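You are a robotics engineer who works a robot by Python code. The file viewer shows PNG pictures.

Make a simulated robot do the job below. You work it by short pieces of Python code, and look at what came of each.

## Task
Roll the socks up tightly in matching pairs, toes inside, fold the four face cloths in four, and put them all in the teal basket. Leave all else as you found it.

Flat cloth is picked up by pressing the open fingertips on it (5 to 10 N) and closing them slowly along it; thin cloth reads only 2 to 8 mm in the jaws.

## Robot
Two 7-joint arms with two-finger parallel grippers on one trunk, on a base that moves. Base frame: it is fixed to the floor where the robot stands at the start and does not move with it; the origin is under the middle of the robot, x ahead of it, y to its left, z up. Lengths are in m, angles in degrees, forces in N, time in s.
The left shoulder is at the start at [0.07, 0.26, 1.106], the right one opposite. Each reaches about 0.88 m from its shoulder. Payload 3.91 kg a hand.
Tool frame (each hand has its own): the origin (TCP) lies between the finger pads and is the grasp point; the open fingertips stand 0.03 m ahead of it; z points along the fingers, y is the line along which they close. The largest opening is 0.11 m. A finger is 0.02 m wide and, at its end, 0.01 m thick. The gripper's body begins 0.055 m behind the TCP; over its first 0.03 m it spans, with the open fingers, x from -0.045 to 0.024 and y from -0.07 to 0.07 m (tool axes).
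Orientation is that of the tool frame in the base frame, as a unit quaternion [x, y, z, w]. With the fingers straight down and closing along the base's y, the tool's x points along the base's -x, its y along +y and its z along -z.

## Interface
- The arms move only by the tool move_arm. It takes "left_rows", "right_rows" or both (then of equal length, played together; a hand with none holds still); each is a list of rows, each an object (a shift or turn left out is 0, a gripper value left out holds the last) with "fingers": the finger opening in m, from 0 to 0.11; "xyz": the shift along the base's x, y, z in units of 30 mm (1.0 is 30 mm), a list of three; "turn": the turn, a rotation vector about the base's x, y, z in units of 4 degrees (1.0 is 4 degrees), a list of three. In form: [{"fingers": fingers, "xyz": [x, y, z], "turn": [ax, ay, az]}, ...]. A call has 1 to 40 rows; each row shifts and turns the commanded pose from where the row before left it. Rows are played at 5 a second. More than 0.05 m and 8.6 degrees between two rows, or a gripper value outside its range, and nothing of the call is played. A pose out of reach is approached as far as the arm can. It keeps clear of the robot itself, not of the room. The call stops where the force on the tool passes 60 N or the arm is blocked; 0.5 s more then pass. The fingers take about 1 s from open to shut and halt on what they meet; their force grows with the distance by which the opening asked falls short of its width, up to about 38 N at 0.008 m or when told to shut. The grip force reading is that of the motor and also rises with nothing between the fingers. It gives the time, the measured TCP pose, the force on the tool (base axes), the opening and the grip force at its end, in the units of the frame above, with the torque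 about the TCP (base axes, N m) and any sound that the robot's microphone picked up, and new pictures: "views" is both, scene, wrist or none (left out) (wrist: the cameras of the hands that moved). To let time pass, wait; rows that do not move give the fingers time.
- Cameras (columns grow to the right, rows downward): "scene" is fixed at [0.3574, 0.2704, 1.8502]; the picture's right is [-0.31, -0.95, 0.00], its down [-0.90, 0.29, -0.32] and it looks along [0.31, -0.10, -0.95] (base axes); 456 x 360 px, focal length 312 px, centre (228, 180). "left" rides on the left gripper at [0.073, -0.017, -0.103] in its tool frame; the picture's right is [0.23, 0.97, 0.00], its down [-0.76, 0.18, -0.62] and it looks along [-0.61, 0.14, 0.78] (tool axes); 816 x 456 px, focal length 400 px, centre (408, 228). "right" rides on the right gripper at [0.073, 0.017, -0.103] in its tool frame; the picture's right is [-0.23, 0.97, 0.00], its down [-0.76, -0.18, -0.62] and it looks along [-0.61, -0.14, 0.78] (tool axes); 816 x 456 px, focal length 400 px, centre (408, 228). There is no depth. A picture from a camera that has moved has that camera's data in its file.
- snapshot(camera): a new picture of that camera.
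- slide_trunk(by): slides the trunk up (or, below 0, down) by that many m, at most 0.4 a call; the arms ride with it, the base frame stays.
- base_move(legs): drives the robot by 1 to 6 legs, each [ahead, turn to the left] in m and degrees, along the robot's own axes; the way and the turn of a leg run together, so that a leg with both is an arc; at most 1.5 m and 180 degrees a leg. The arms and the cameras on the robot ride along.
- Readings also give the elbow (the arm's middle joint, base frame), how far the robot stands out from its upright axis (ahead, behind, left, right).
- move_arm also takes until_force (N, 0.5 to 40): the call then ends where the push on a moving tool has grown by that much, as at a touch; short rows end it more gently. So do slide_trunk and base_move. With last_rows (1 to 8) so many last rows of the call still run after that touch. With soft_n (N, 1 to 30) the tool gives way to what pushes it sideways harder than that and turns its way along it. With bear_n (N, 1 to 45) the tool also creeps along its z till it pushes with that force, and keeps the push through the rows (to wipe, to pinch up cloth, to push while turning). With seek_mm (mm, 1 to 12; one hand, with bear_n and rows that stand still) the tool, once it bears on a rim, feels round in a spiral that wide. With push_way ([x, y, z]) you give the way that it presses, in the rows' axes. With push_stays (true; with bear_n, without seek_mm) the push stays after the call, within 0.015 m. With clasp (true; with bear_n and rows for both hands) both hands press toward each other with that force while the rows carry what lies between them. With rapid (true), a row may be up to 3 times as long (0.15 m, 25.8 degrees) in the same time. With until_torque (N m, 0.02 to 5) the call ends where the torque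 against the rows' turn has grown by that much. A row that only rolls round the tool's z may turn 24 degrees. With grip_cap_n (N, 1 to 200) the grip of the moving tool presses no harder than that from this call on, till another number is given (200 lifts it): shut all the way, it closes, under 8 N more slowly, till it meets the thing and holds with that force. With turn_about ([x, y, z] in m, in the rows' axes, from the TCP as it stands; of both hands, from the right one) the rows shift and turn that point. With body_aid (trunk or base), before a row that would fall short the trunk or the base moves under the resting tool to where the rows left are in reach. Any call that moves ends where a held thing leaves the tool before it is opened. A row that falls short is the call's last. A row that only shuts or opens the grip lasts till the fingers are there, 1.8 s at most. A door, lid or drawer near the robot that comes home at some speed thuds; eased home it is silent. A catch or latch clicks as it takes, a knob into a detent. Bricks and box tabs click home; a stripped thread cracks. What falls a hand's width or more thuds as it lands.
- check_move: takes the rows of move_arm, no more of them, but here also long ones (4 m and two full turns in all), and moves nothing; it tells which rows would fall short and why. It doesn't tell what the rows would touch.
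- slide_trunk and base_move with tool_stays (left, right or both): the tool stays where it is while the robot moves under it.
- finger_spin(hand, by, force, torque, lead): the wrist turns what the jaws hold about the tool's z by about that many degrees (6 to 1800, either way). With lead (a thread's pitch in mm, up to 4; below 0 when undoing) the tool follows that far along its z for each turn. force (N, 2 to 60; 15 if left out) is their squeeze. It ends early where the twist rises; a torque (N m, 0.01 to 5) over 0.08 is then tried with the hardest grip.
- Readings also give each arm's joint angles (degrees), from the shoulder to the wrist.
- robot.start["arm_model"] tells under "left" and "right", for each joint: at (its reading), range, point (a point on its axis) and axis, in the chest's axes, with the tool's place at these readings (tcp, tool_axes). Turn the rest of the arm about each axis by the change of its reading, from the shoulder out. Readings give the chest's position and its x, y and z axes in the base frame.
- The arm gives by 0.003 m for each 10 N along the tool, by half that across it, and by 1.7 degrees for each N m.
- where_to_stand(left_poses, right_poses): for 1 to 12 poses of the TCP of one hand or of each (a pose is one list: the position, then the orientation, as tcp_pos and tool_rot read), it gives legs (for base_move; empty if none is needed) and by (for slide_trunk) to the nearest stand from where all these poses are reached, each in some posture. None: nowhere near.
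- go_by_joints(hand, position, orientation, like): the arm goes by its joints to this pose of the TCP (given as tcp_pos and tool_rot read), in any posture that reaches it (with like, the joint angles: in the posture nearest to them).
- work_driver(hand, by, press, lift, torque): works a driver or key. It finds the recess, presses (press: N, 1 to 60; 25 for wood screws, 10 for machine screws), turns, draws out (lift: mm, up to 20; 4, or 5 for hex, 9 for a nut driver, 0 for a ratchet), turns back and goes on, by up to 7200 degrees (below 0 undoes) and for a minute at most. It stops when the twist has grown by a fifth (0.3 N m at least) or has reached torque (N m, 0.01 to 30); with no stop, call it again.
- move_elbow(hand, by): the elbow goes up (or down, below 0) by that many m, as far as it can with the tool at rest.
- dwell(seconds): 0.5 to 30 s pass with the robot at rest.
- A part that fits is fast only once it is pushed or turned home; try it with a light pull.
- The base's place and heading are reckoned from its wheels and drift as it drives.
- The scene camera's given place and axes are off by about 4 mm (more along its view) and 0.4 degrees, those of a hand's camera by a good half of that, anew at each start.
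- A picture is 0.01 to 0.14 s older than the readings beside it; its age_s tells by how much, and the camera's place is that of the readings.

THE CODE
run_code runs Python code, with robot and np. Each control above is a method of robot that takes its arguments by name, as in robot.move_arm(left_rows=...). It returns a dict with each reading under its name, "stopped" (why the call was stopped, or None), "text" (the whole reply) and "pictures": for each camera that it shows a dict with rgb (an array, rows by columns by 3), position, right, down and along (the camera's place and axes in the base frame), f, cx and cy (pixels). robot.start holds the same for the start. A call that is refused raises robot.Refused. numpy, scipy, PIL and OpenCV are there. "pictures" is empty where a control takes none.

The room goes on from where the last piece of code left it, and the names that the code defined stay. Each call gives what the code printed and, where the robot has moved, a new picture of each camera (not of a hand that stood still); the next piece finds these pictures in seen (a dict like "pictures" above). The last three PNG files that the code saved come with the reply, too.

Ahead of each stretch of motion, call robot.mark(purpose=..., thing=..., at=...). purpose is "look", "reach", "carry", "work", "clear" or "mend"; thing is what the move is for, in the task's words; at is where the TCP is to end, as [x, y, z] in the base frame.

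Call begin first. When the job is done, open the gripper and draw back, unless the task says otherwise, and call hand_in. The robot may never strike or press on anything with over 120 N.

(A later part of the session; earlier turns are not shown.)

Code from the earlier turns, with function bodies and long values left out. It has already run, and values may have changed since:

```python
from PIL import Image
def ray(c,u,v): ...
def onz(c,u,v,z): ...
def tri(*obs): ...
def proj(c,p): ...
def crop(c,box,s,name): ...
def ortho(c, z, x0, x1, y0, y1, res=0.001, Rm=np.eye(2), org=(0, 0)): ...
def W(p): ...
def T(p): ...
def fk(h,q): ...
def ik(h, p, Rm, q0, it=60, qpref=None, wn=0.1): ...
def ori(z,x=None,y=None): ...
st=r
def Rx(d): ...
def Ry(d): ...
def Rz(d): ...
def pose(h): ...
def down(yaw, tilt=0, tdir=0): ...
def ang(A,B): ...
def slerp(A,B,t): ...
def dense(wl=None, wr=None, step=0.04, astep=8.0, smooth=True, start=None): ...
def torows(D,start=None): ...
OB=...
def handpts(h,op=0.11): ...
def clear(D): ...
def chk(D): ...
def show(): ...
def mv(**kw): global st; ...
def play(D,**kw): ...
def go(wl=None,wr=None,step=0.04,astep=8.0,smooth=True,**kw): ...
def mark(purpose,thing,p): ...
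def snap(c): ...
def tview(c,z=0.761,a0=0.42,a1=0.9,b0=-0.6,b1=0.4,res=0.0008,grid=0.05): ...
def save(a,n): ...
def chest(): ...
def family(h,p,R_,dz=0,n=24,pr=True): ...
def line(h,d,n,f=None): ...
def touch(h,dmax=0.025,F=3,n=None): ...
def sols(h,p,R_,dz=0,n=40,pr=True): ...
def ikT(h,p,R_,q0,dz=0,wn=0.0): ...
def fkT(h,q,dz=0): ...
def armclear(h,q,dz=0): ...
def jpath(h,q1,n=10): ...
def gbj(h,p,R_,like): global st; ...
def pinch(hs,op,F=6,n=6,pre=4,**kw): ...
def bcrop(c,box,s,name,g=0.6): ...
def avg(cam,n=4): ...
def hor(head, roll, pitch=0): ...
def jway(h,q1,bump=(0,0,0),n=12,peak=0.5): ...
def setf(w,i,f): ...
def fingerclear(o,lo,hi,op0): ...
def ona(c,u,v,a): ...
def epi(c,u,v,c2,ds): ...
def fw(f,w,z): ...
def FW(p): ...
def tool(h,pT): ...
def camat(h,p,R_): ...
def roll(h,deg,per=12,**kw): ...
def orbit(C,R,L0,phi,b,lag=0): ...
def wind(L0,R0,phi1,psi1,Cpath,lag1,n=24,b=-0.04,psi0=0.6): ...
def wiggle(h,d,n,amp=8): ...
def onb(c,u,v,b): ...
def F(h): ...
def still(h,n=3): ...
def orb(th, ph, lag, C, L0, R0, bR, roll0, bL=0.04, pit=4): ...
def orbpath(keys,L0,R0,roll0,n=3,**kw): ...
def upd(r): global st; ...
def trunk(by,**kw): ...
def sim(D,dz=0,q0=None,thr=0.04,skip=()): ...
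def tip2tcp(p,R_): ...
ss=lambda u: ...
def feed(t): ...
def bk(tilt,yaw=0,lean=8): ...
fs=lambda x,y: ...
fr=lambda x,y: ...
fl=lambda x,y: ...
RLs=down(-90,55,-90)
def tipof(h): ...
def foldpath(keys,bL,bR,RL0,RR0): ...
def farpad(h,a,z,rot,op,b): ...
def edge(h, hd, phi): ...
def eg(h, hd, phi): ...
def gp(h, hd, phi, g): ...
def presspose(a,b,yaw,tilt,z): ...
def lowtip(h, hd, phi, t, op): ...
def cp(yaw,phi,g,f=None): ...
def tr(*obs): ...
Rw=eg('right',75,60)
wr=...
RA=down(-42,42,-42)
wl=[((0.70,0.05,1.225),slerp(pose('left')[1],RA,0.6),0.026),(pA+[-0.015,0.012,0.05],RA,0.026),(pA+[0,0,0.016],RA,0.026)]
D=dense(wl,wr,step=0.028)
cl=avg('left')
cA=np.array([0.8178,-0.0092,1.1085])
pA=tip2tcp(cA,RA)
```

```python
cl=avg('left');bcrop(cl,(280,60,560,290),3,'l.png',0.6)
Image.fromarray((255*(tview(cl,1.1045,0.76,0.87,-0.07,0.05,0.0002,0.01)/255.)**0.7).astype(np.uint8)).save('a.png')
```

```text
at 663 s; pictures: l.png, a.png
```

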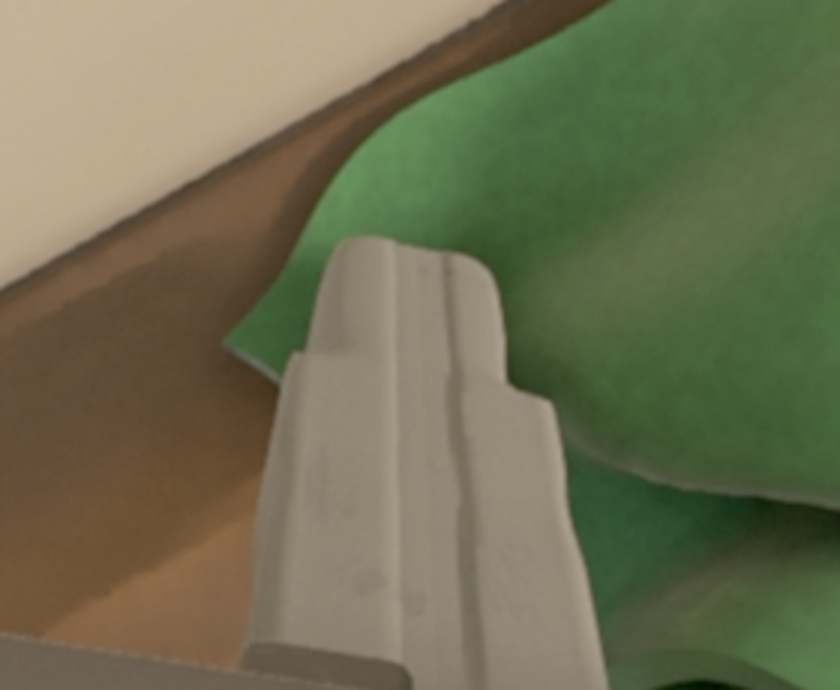

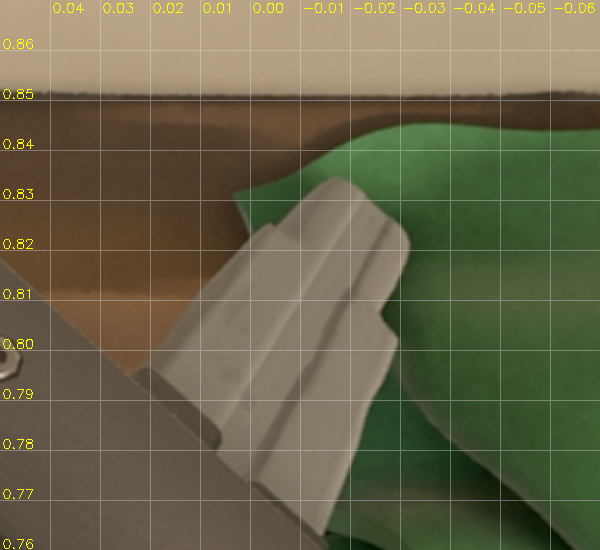

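```python
cA=np.array([0.8135,-0.0145,1.1042]);pA=tip2tcp(cA,RA)
mark('mend','green face cloth',pA)
p,R_=pose('left')
go([(p+[0,0,0.008],RA,0.0),(pA+[0,0,0.009],RA,0.030)],None,step=0.004);mv(left_rows=[{}]);show()
cl=avg('left')
Image.fromarray((255*(tview(cl,1.1045,0.76,0.87,-0.07,0.05,0.0002,0.01)/255.)**0.7).astype(np.uint8)).save('a.png')
```

```text
> ["left joints allow a turn about the tool's z of: [130.0, -350.0]"]
  > ["left joints allow a turn about the tool's z of: [130.0, -350.0]"]
left p [ 0.8041 -0.0056  1.1396] z [ 0.5  -0.44 -0.74] x [ 0.56 -0.49  0.67] op 0.0299 gf 0.0 F [ 0.2 -0.6  1.1] q [92.9, 9.2, -100.7, 62.2, -41.3, -2.2, -76.5] el [0.51 0.28 1.37]
right p [ 0.4997 -0.2201  1.1996] z [ 0.13  0.97 -0.22] x [ 0.48 -0.26 -0.84] op 0.0598 gf 0.0 F [ 0.5 -0.8 -0.8] q [81.0, 72.4, -98.1, 123.6, -8.7, 27.3, 38.9] el [ 0.27 -0.62  1.33]
t 664.7 chest z 1.3526 stopped None []
at 665 s; pictures: scene, left, a.png
```

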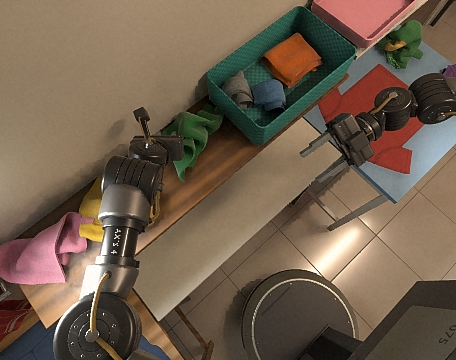

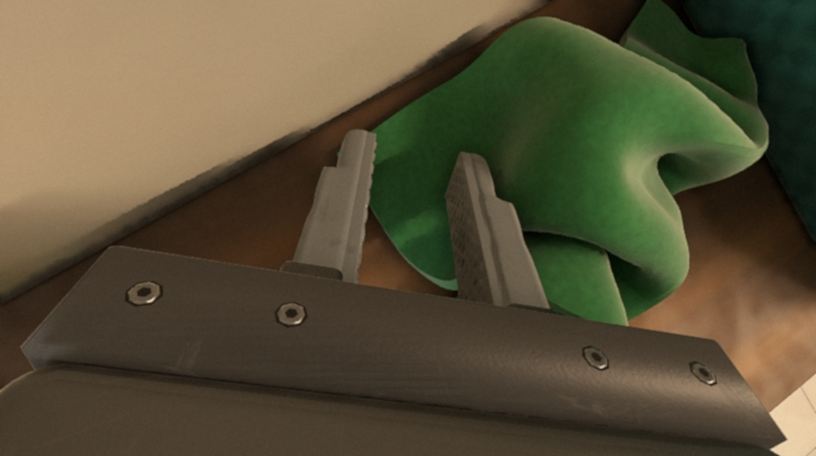

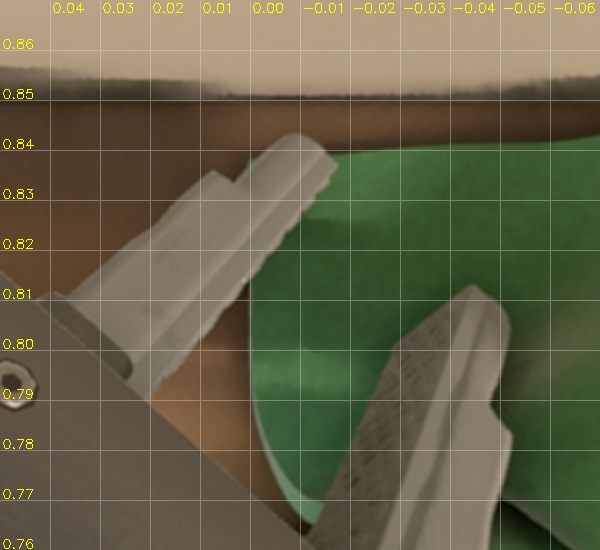

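```python
cA=np.array([0.817,-0.0205,1.1042]);pA=tip2tcp(cA,RA)
go([(pA+[0,0,0.007],RA,0.030),(pA+[0,0,0.001],RA,0.030)],None,step=0.005)
mark('work','green face cloth',pA)
pinch(('left',),0.030,F=7,n=5,pre=4);show();print(tipof('left'))
```

```text
> ["left joints allow a turn about the tool's z of: [130.0, -350.0]"]
  > ["left joints allow a turn about the tool's z of: [130.0, -350.0]"]
left p [ 0.8074 -0.0127  1.1324] z [ 0.5  -0.45 -0.74] x [ 0.55 -0.5   0.67] op 0.0037 gf 38.3 F [-0.1 -1.2  6.7] q [92.1, 7.6, -101.2, 59.5, -40.4, -1.4, -77.7] el [0.51 0.27 1.36]
right p [ 0.4984 -0.2203  1.2   ] z [ 0.13  0.97 -0.22] x [ 0.48 -0.26 -0.84] op 0.0598 gf 0.1 F [ 0.5 -0.3 -0.8] q [81.0, 72.4, -98.1, 123.6, -8.7, 27.4, 38.9] el [ 0.27 -0.62  1.33]
t 668.2 chest z 1.3526 stopped None []
[ 0.8169 -0.0211  1.1034]
at 668 s; pictures: scene, left
```

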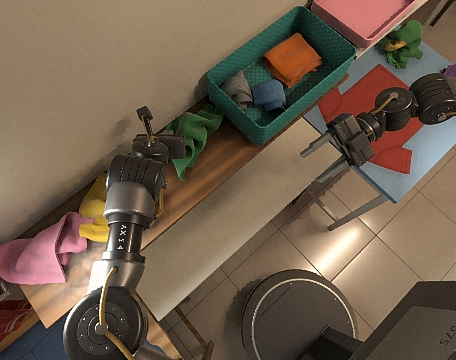

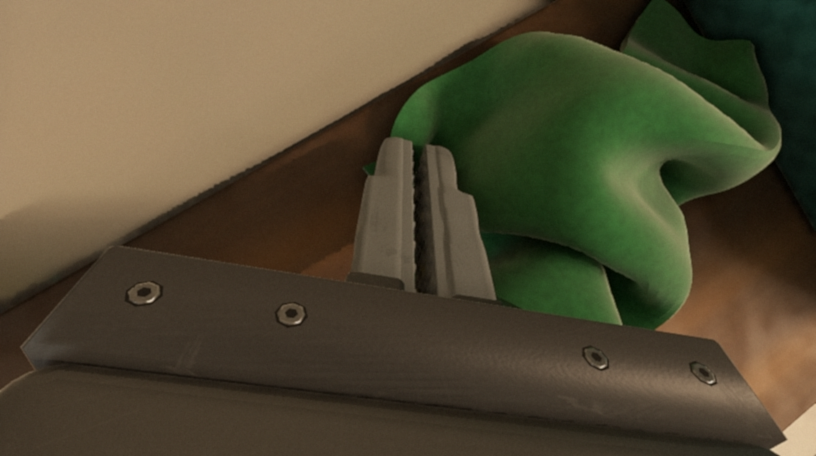

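```python
RLh=down(-80,55,-80)
wl=[(tip2tcp((0.805,-0.025,1.16),RA),RA,None),(tip2tcp((0.75,-0.03,1.30),RA),slerp(RA,RLh,0.3),None),((0.62,0.0,1.42),slerp(RA,RLh,0.8),None),((0.52,0.03,1.43),RLh,None)]
Rw=eg('right',88,90)
wr=[(None,None,None),(None,None,None),((0.50,-0.22,1.18),slerp(pose('right')[1],Rw,0.5),0.06),((0.50,-0.21,1.17),Rw,0.06)]
D=dense(wl,wr,step=0.028);chk(D);sim(D)
```

```text
rows 17 clear {('left', 'wall'): (0.012, 0)} | every row is in reach
left q [114.  38. -75. 116. -49.  20. -67.] el [0.41 0.46 1.49] err 0.0 margin 28 {'shelf': (0.022, 0), 'wall': (0.012, 0)}
right q [ 71.  66. -98. 114.   2.  42.  65.] el [ 0.3  -0.61  1.29] err 0.0 margin 20 {}
at 668 s; pictures: scene
```

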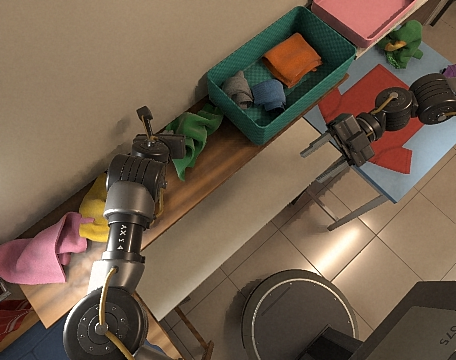

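```python
mark('carry','green face cloth',(0.52,0.03,1.43))
play(D);show()
cl=avg('left');cr=avg('right');cs=avg('scene')
bcrop(cr,(0,0,816,330),1.4,'r.png',0.6);bcrop(cs,(120,100,340,300),4,'s.png',0.7)
```

```text
> ["left joints allow a turn about the tool's z of: [110.0, -240.0]", "right joints allow a turn about the tool's z of: [110.0, -240.0]"]
left p [0.5199 0.0305 1.4269] z [ 0.14 -0.8  -0.58] x [ 0.1  -0.57  0.82] op 0.0034 gf 38.2 F [-0.7 -1.9  0.1] q [113.6, 38.0, -74.5, 116.5, -49.7, 19.8, -67.0] el [0.41 0.46 1.49]
right p [ 0.5013 -0.2095  1.17  ] z [-0.01  1.   -0.04] x [-0.   -0.04 -1.  ] op 0.0598 gf 0.0 F [ 0.6 -0.1 -0.9] q [69.6, 66.3, -96.5, 113.7, 1.0, 42.1, 64.3] el [ 0.3  -0.61  1.29]
t 672.0 chest z 1.3531 stopped None []
at 673 s; pictures: scene, right, left, r.png, s.png
```

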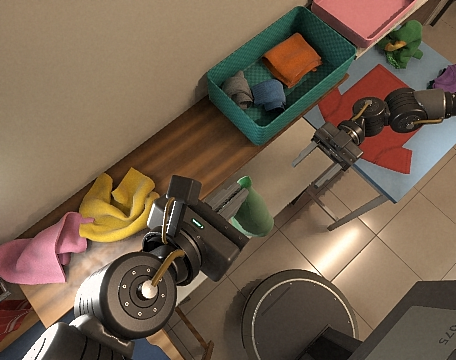

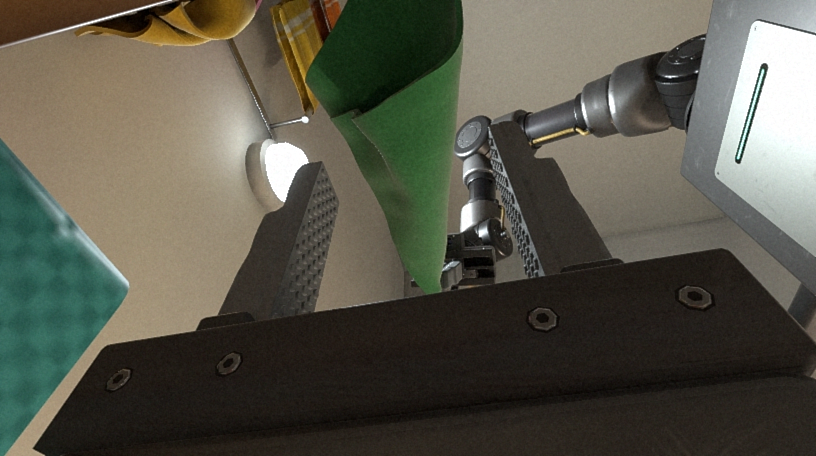

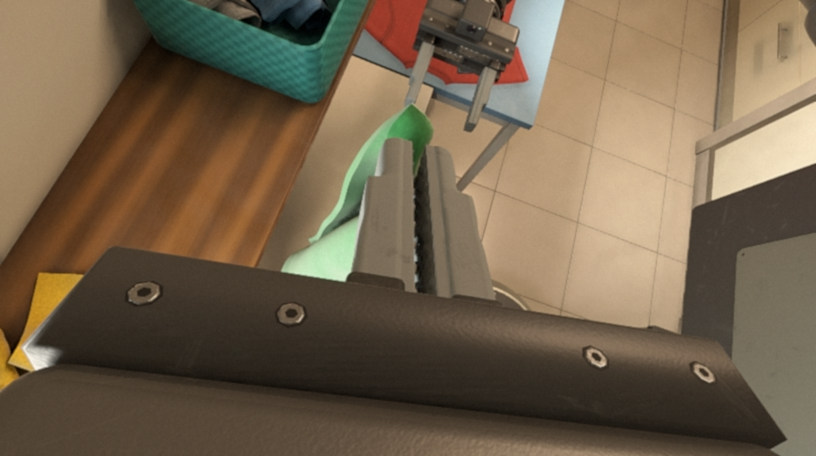

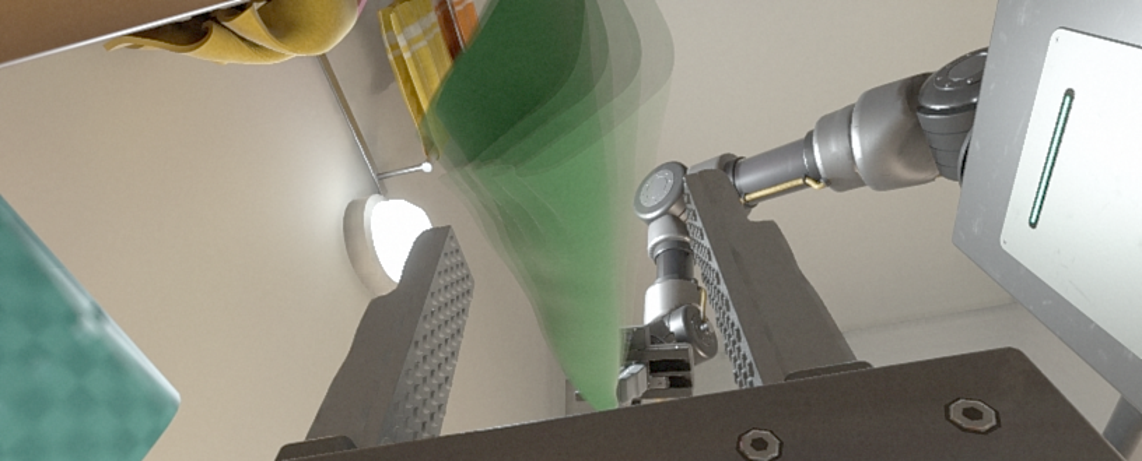

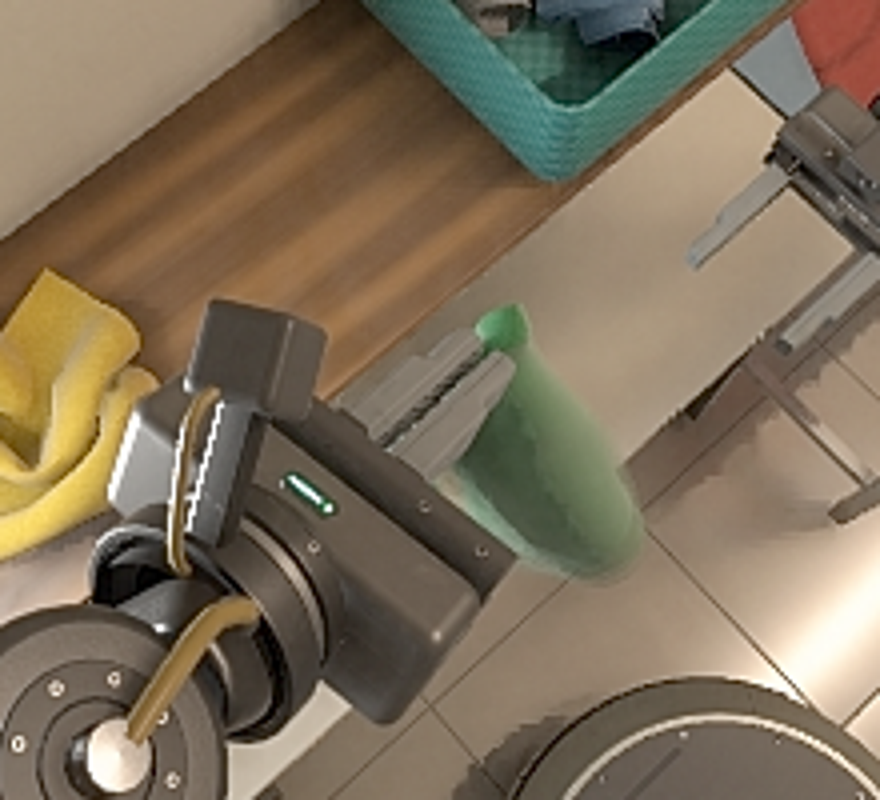

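```python
upd(robot.dwell(seconds=2.0))
cl=avg('left',3);cr=avg('right',3);cs=avg('scene',3)
bcrop(cr,(250,0,550,310),3,'r.png',0.5);bcrop(cl,(230,70,500,300),3,'l.png',0.8);bcrop(cs,(200,160,300,260),8,'s.png',0.7)
```

```text
> ['trunk travel left (down, up): [-0.863, 0.077]']
at 678 s; pictures: scene, r.png, l.png, s.png
```

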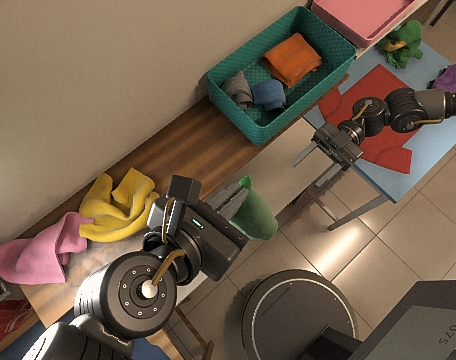

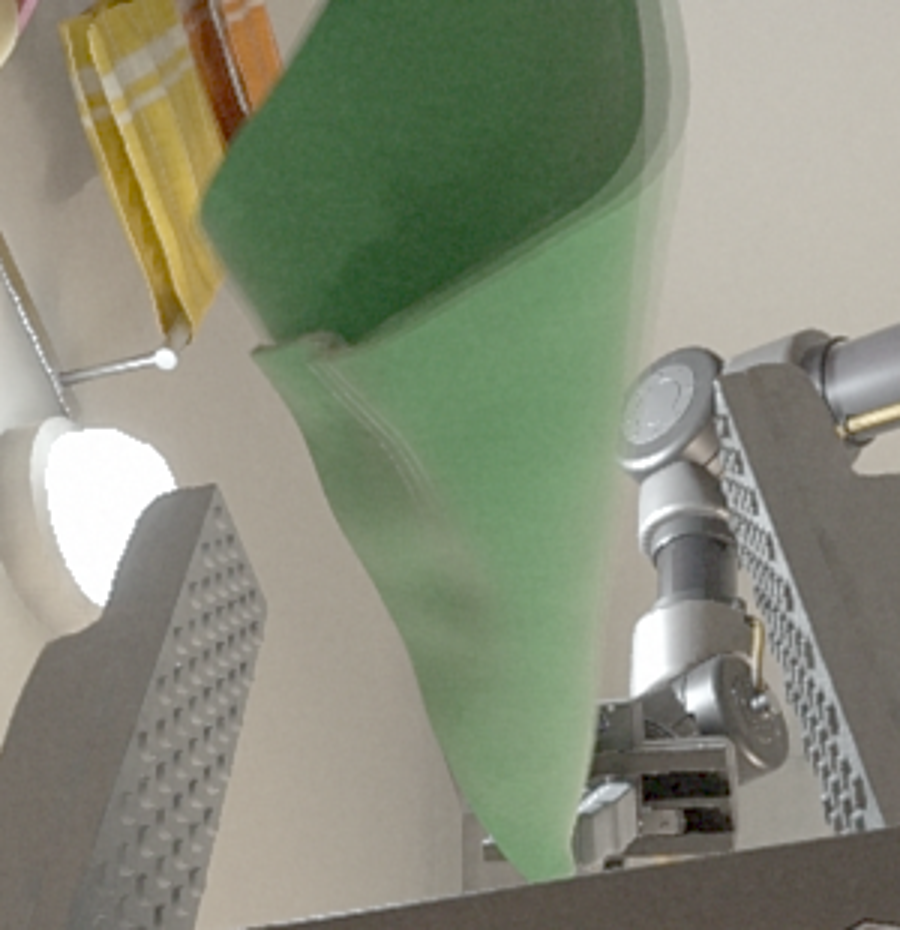

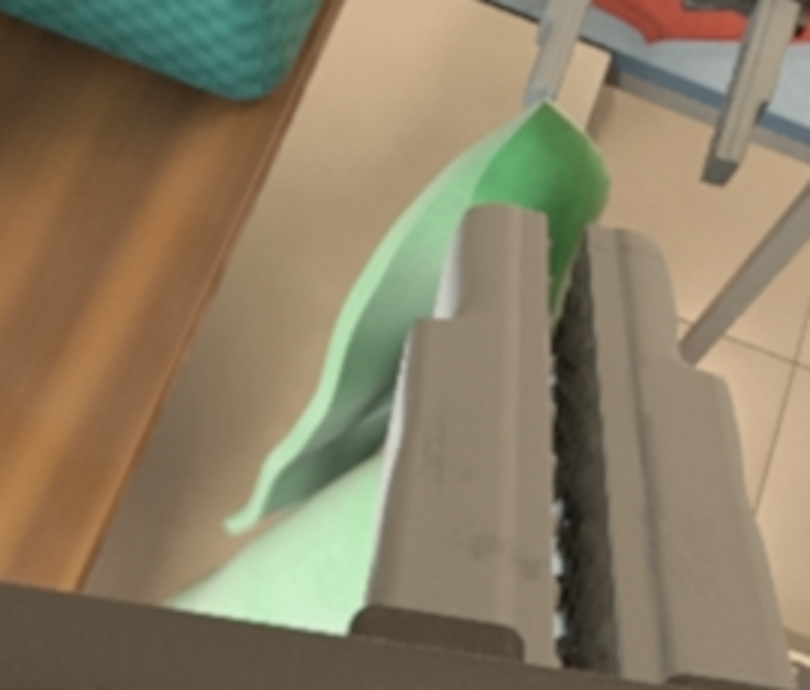

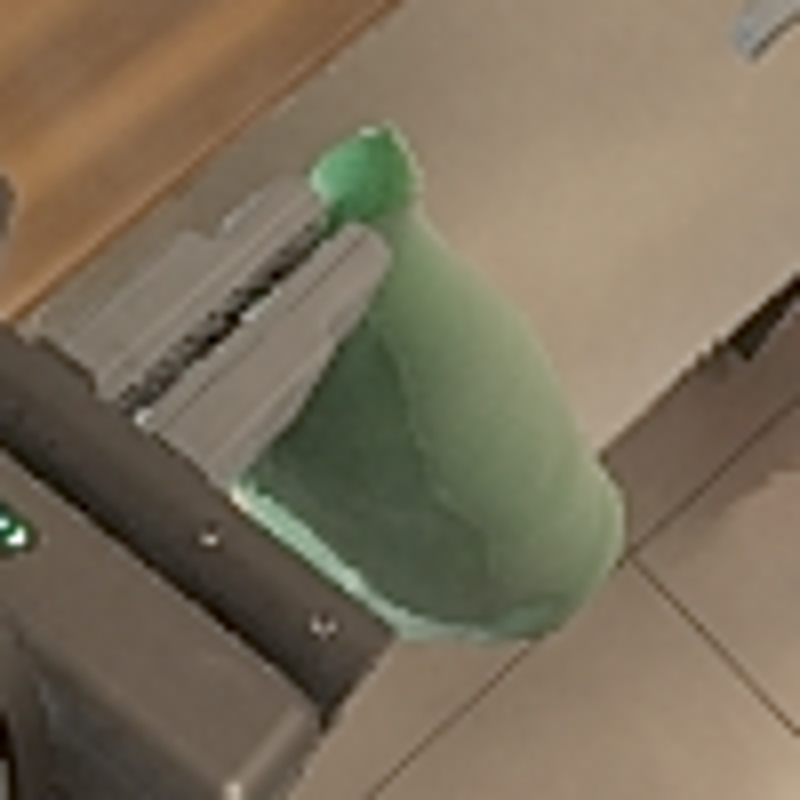

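```python
cl=snap('left');cr=snap('right')
bcrop(cr,(280,0,500,200),4.5,'r.png',0.5);bcrop(cl,(260,90,460,290),4.5,'l.png',0.9)
print(tr((cl,306,245),(cr,335,117)))
```

```text
(array([0.5744, 0.0098, 1.2095]), [0.0007, 0.0007])
at 678 s; pictures: r.png, l.png
```

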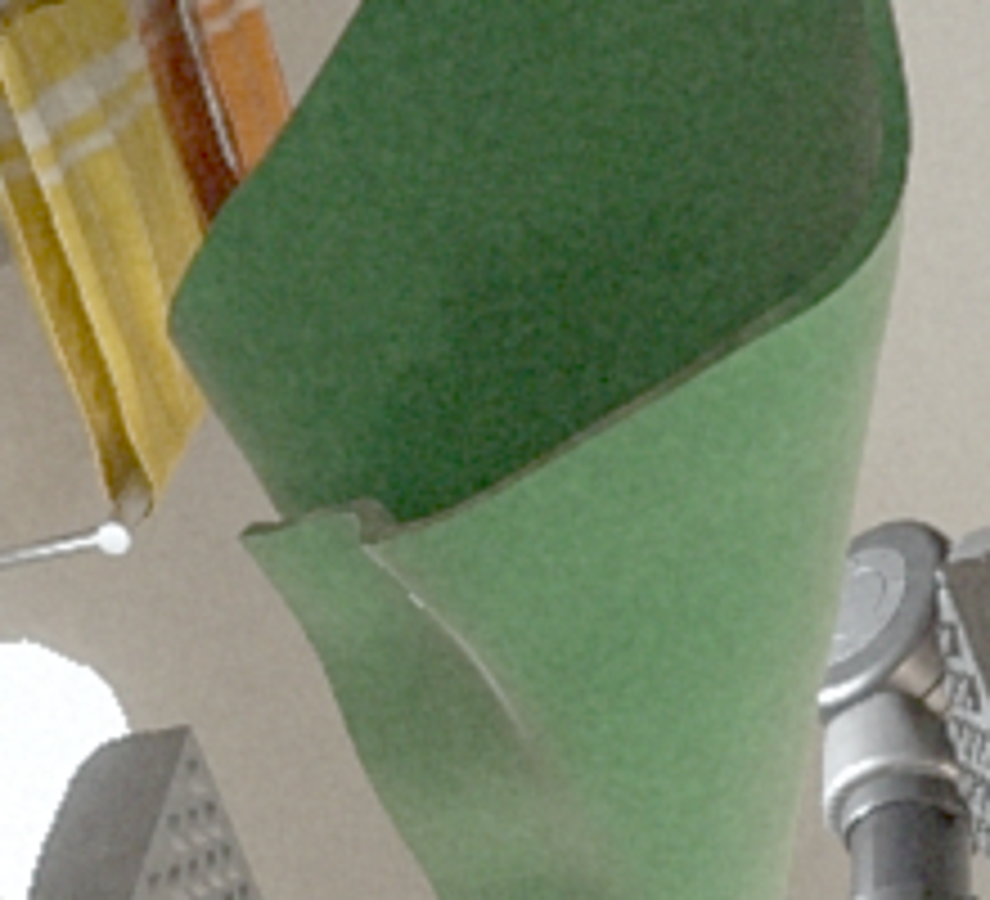

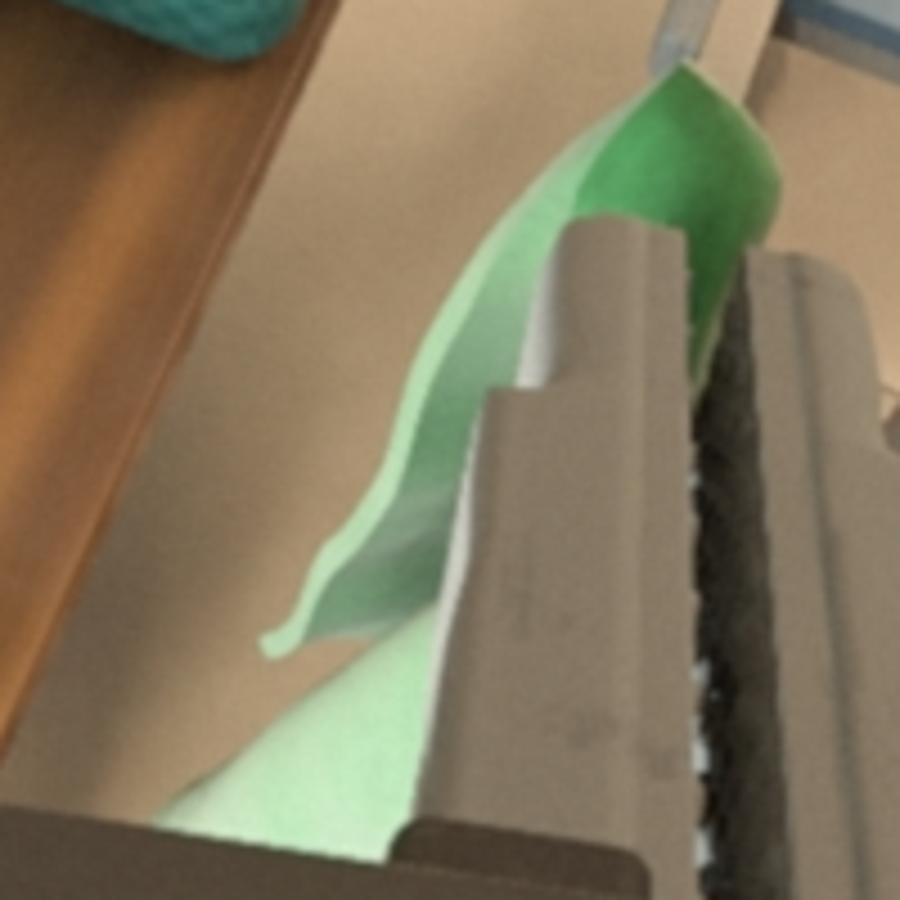

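```python
RLy=down(-158,45,-158);pLy=tip2tcp((0.475,0.02,1.365),RLy)
Rw=Rz(8)@eg('right',108,90)
D=dense([(pLy,RLy,None)],[((0.51,-0.17,1.135),Rw,0.05)],step=0.02,astep=4.5);chk(D);sim(D)
```

```text
rows 18 clear {} | every row is in reach
left q [ 132.    9. -118.   83.  -49.   88. -152.] el [0.42 0.28 1.6 ] err 0.0 margin 20 {}
right q [ 53.  52. -91.  99.  20.  59.  69.] el [ 0.34 -0.55  1.2 ] err 0.0 margin 31 {'shelf': (0.031, 17)}
at 678 s; pictures: scene
```

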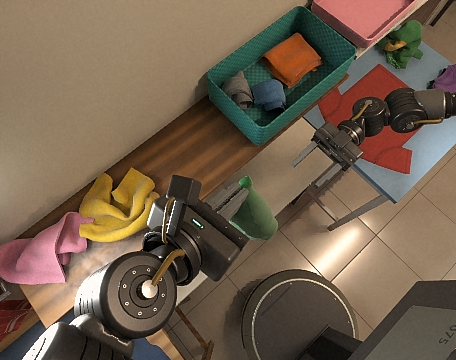

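```python
mark('reach','green face cloth',(0.49,-0.05,1.16))
play(D);upd(robot.dwell(seconds=1.5));show()
cl=snap('left');cr=snap('right')
bcrop(cr,(200,0,600,310),2.6,'r.png',0.5);bcrop(cl,(200,0,600,310),2.6,'l.png',0.9)
```

```text
> ["left joints allow a turn about the tool's z of: [140.0, -360.0]", "right joints allow a turn about the tool's z of: [130.0, -260.0]"]
  > ['trunk travel left (down, up): [-0.863, 0.077]']
left p [0.4889 0.0248 1.3945] z [-0.66 -0.26 -0.71] x [-0.65 -0.27  0.71] op 0.0034 gf 37.7 F [-0.2 -2.1 -0.2] q [132.7, 8.8, -118.5, 83.0, -47.6, 89.0, -151.0] el [0.42 0.28 1.6 ]
right p [ 0.509  -0.1702  1.1356] z [-0.13  0.94  0.31] x [-0.04  0.3  -0.95] op 0.05 gf 0.1 F [ 0.8 -0.1 -1.4] q [54.1, 52.0, -92.2, 99.0, 20.9, 58.7, 69.8] el [ 0.34 -0.55  1.2 ]
t 684.3 chest z 1.3519 stopped None []
at 685 s; pictures: scene, right, left, r.png, l.png
```

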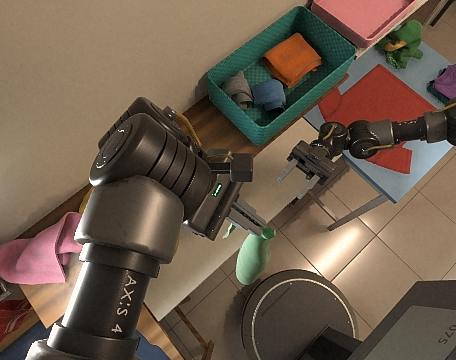

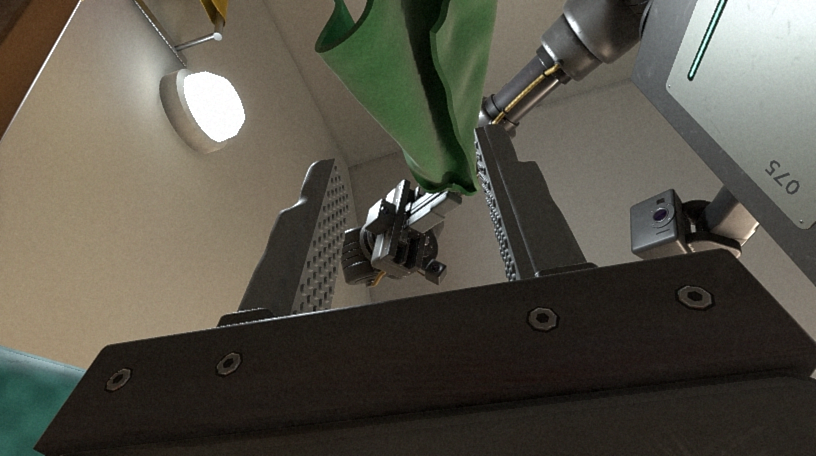

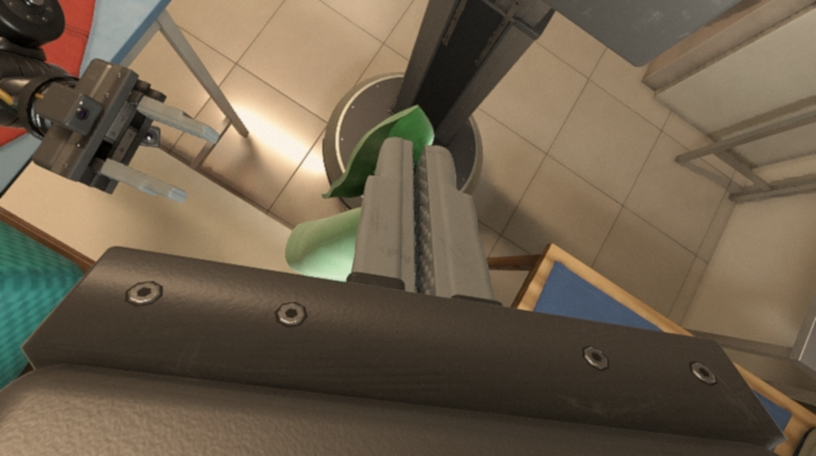

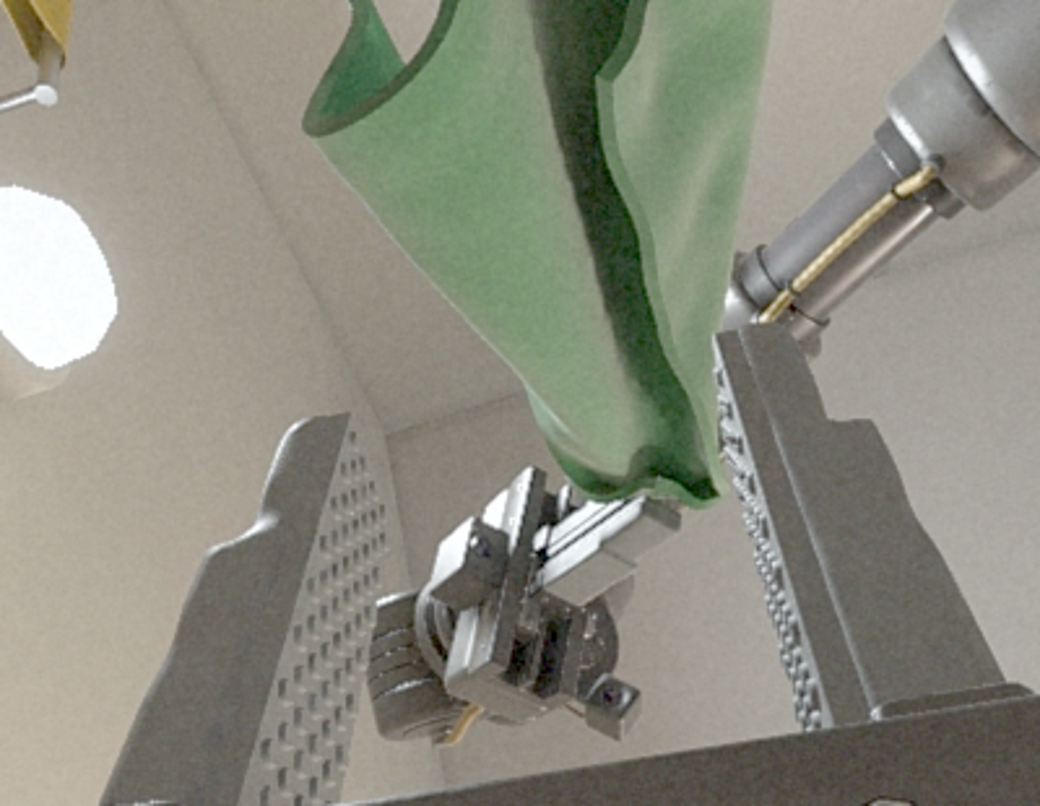

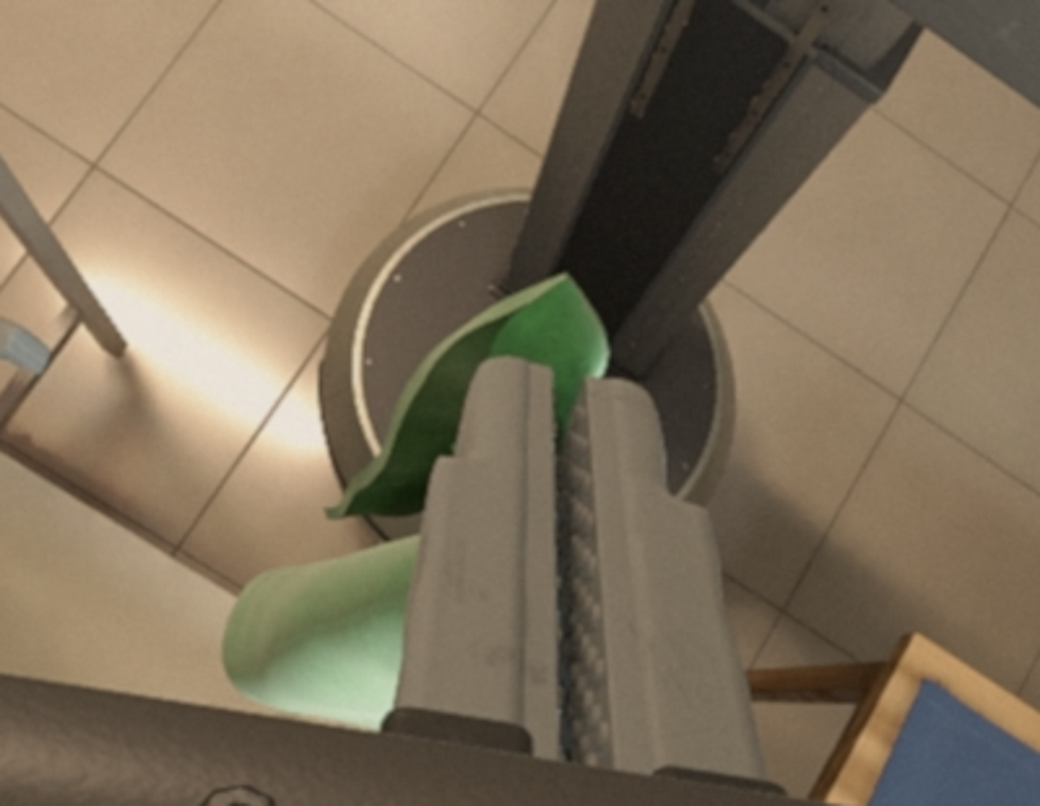

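```python
Dp,e=tr((cl,325.8,197),(cr,431.5,28.8));print(Dp,e)
def trace(c1,pts1,c2,poly2):
    # for pixels in c1, find best match on polyline in c2
    P=np.array(poly2,float);S=np.concatenate([np.linspace(P[i],P[i+1],30) for i in range(len(P)-1)])
    for uv in pts1:
        best=min(((tri((c1,*uv),(c2,*s))) for s in S),key=lambda t:sum(t[1]));print(uv,T(best[0]).round(4),best[1])
f=lambda u,v:(200+u/2.6,v/2.6)
trace(cl,[f(352,490),f(385,455),f(410,395),f(460,335)],cr,[f(602,75),f(615,160),f(642,230),f(655,310),f(685,400),f(718,490)])
for z in (Dp[2],Dp[2]-0.015):print(T(onz(cl,*f(420,508),z)).round(4),T(onz(cl,*f(420,537),z)).round(4),T(onz(cl,*f(250,580),z)).round(4))
```

```text
[ 0.4698 -0.0276  1.1655] [0.0, 0.0]
(335.38461538461536, 188.46153846153845) [ 0.4661 -0.0195  1.211 ] [0.0, 0.0]
(348.0769230769231, 175.0) [ 0.4626 -0.0114  1.2638] [0.0, 0.0]
(357.6923076923077, 151.9230769230769) [ 0.4574 -0.0094  1.3053] [0.0001, 0.0001]
(376.9230769230769, 128.84615384615384) [ 0.4523 -0.0038  1.3393] [0.0001, 0.0001]
[ 0.4517 -0.0022  1.1655] [0.4602 0.0031 1.1655] [ 0.5027 -0.0364  1.1655]
[ 0.449  -0.003   1.1505] [0.4579 0.0025 1.1505] [ 0.5022 -0.0387  1.1505]
at 685 s; pictures: none, as the robot has not moved
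```

```python
trace(cr,[(318,48),(345,38),(365,18)],cl,[(286,252),(291,232),(303,221),(330,216),(361,207)])
Rg=Rz(15)@eg('right',110,90);print(Rg[:,2])
tipT=np.array([0.456,-0.011,1.179]);pg=tipT-0.03*Rg[:,2]
D=dense(None,[(pg-0.045*Rg[:,2],Rg,0.036),(pg,Rg,0.036)],step=0.02);print(clear(D));sim(D)
```

```text
(318, 48) [ 0.5312 -0.0324  1.1519] [0.0028, 0.0028]
(345, 38) [ 0.5179 -0.0359  1.15  ] [0.0, 0.0]
(365, 18) [ 0.5043 -0.0376  1.1424] [0.0, 0.0]
[-0.2432  0.9077  0.342 ]
{}
right q [ 58.  39. -95. 108.  16.  44.  65.] el [ 0.39 -0.49  1.18] err 0.0 margin 36 {'shelf': (0.035, 0)}
at 685 s; pictures: none, as the robot has not moved
```

```python
tipT=np.array([0.459,-0.011,1.179]);pg=tipT-0.03*Rg[:,2]
mark('reach','green face cloth',pg)
go(None,[(pg-0.045*Rg[:,2],Rg,0.04),(pg,Rg,0.04)],step=0.016);show()
cl=snap('left');cr=snap('right')
bcrop(cr,(250,30,570,310),3,'r.png',0.5);bcrop(cl,(200,60,520,310),3,'l.png',0.9)
```

```text
> ["right joints allow a turn about the tool's z of: [110.0, -250.0]"]
left p [0.4887 0.0244 1.3944] z [-0.66 -0.26 -0.71] x [-0.66 -0.27  0.71] op 0.0034 gf 38.2 F [-0.4 -2.4  0. ] q [132.5, 8.8, -118.4, 83.2, -47.6, 88.7, -151.0] el [0.42 0.28 1.6 ]
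right p [ 0.4659 -0.0378  1.1691] z [-0.24  0.91  0.34] x [-0.09  0.33 -0.94] op 0.0398 gf 0.1 F [ 1.1  0.2 -1.3] q [57.4, 38.7, -94.4, 107.2, 15.9, 44.2, 65.5] el [ 0.39 -0.48  1.18]
t 687.1 chest z 1.3533 stopped None []
at 687 s; pictures: scene, right, r.png, l.png
```

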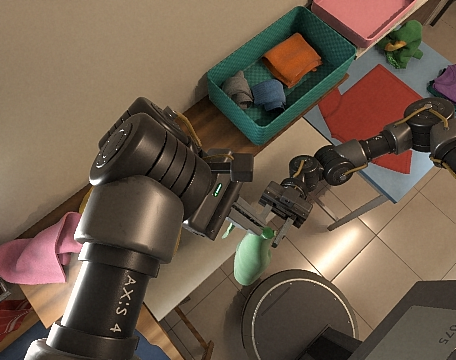

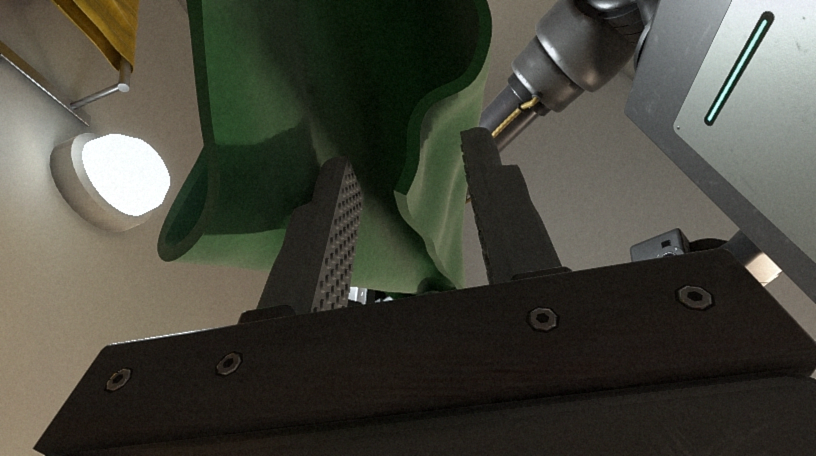

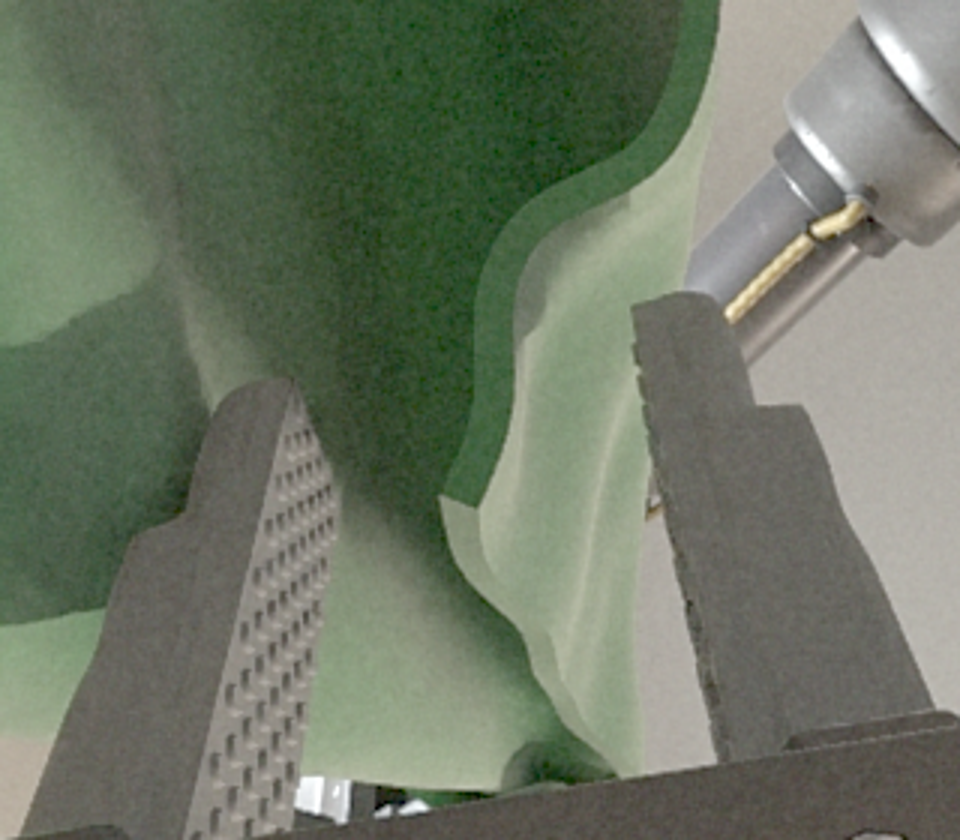

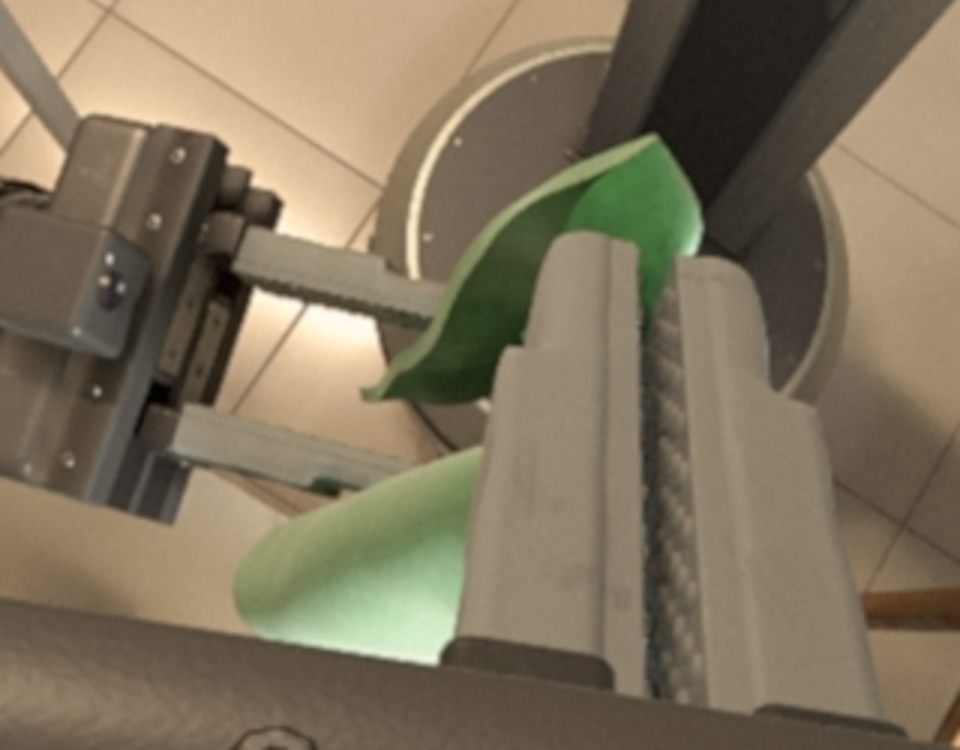

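```python
mark('work','green face cloth',pg)
mv(right_rows=[{'fingers':0.0},{}]);print(st['right_opening'],st['right_finger_force'])
def rt(R_,t,f=None): return (np.array(t,float)-0.03*R_[:,2],R_,f)
def lt(R_,t,f=None): return (tip2tcp(t,R_),R_,f)
RRh=eg('right',52,90)
wl=[lt(slerp(RLy,RLs,0.5),(0.468,0.005,1.31)),lt(RLs,(0.455,-0.02,1.215))]
wr=[rt(slerp(Rg,RRh,0.5),(0.457,-0.115,1.175)),rt(RRh,(0.455,-0.215,1.205))]
D=dense(wl,wr,step=0.02,astep=5);chk(D);sim(D)
print([round(float(np.linalg.norm((l[0]+l[1]@np.array([-0.01,0,0.03]))-(r_[0]+0.03*r_[1][:,2]))),3) for l,r_ in zip(D['left'],D['right'])])
```

```text
> ["right joints allow a turn about the tool's z of: [110.0, -250.0]"]
0.0031 38.2
rows 14 clear {} | every row is in reach
left q [ 92.  37. -83. 133. -40.  -0. -81.] el [0.45 0.45 1.37] err 0.0 margin 11 {}
right q [103.  71. -98. 131. -41.  28.  75.] el [ 0.28 -0.62  1.38] err 0.0 margin 13 {}
[0.185, 0.181, 0.178, 0.177, 0.177, 0.178, 0.178, 0.175, 0.172, 0.171, 0.174, 0.178, 0.186, 0.195]
at 689 s; pictures: scene, right
```

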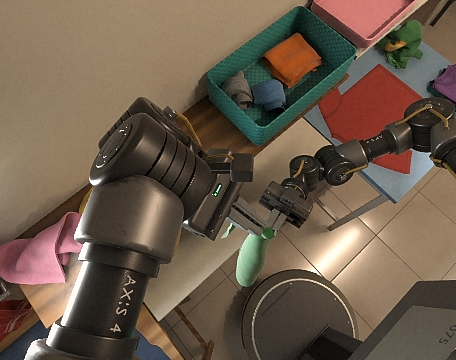

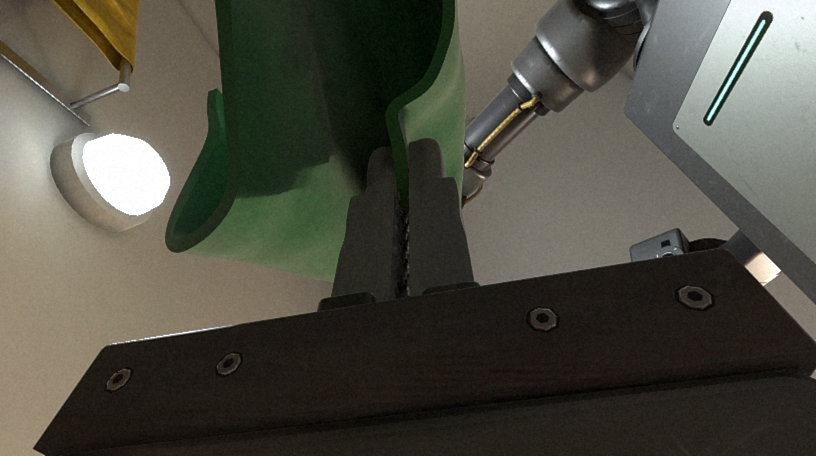

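```python
mark('work','green face cloth',wr[-1][0])
play(D);show()
cs=snap('scene');bcrop(cs,(200,120,360,280),5,'s.png',0.7)
```

```text
> ["left joints allow a turn about the tool's z of: [90.0, -250.0]", "right joints allow a turn about the tool's z of: [90.0, -240.0]"]
left p [ 0.4542 -0.0011  1.2403] z [-0.   -0.82 -0.57] x [-0.   -0.57  0.82] op 0.0034 gf 38.0 F [-0.5 -2.3 -0.1] q [93.7, 37.0, -85.1, 132.7, -38.5, -0.3, -81.3] el [0.45 0.45 1.38]
right p [ 0.4556 -0.2383  1.2241] z [-0.    0.79 -0.62] x [-0.   -0.62 -0.79] op 0.0031 gf 37.6 F [ 0.3 -0.8 -0.3] q [103.5, 71.4, -98.0, 131.1, -40.8, 28.0, 75.4] el [ 0.28 -0.62  1.38]
t 692.4 chest z 1.3531 stopped None []
at 693 s; pictures: scene, right, left, s.png
```

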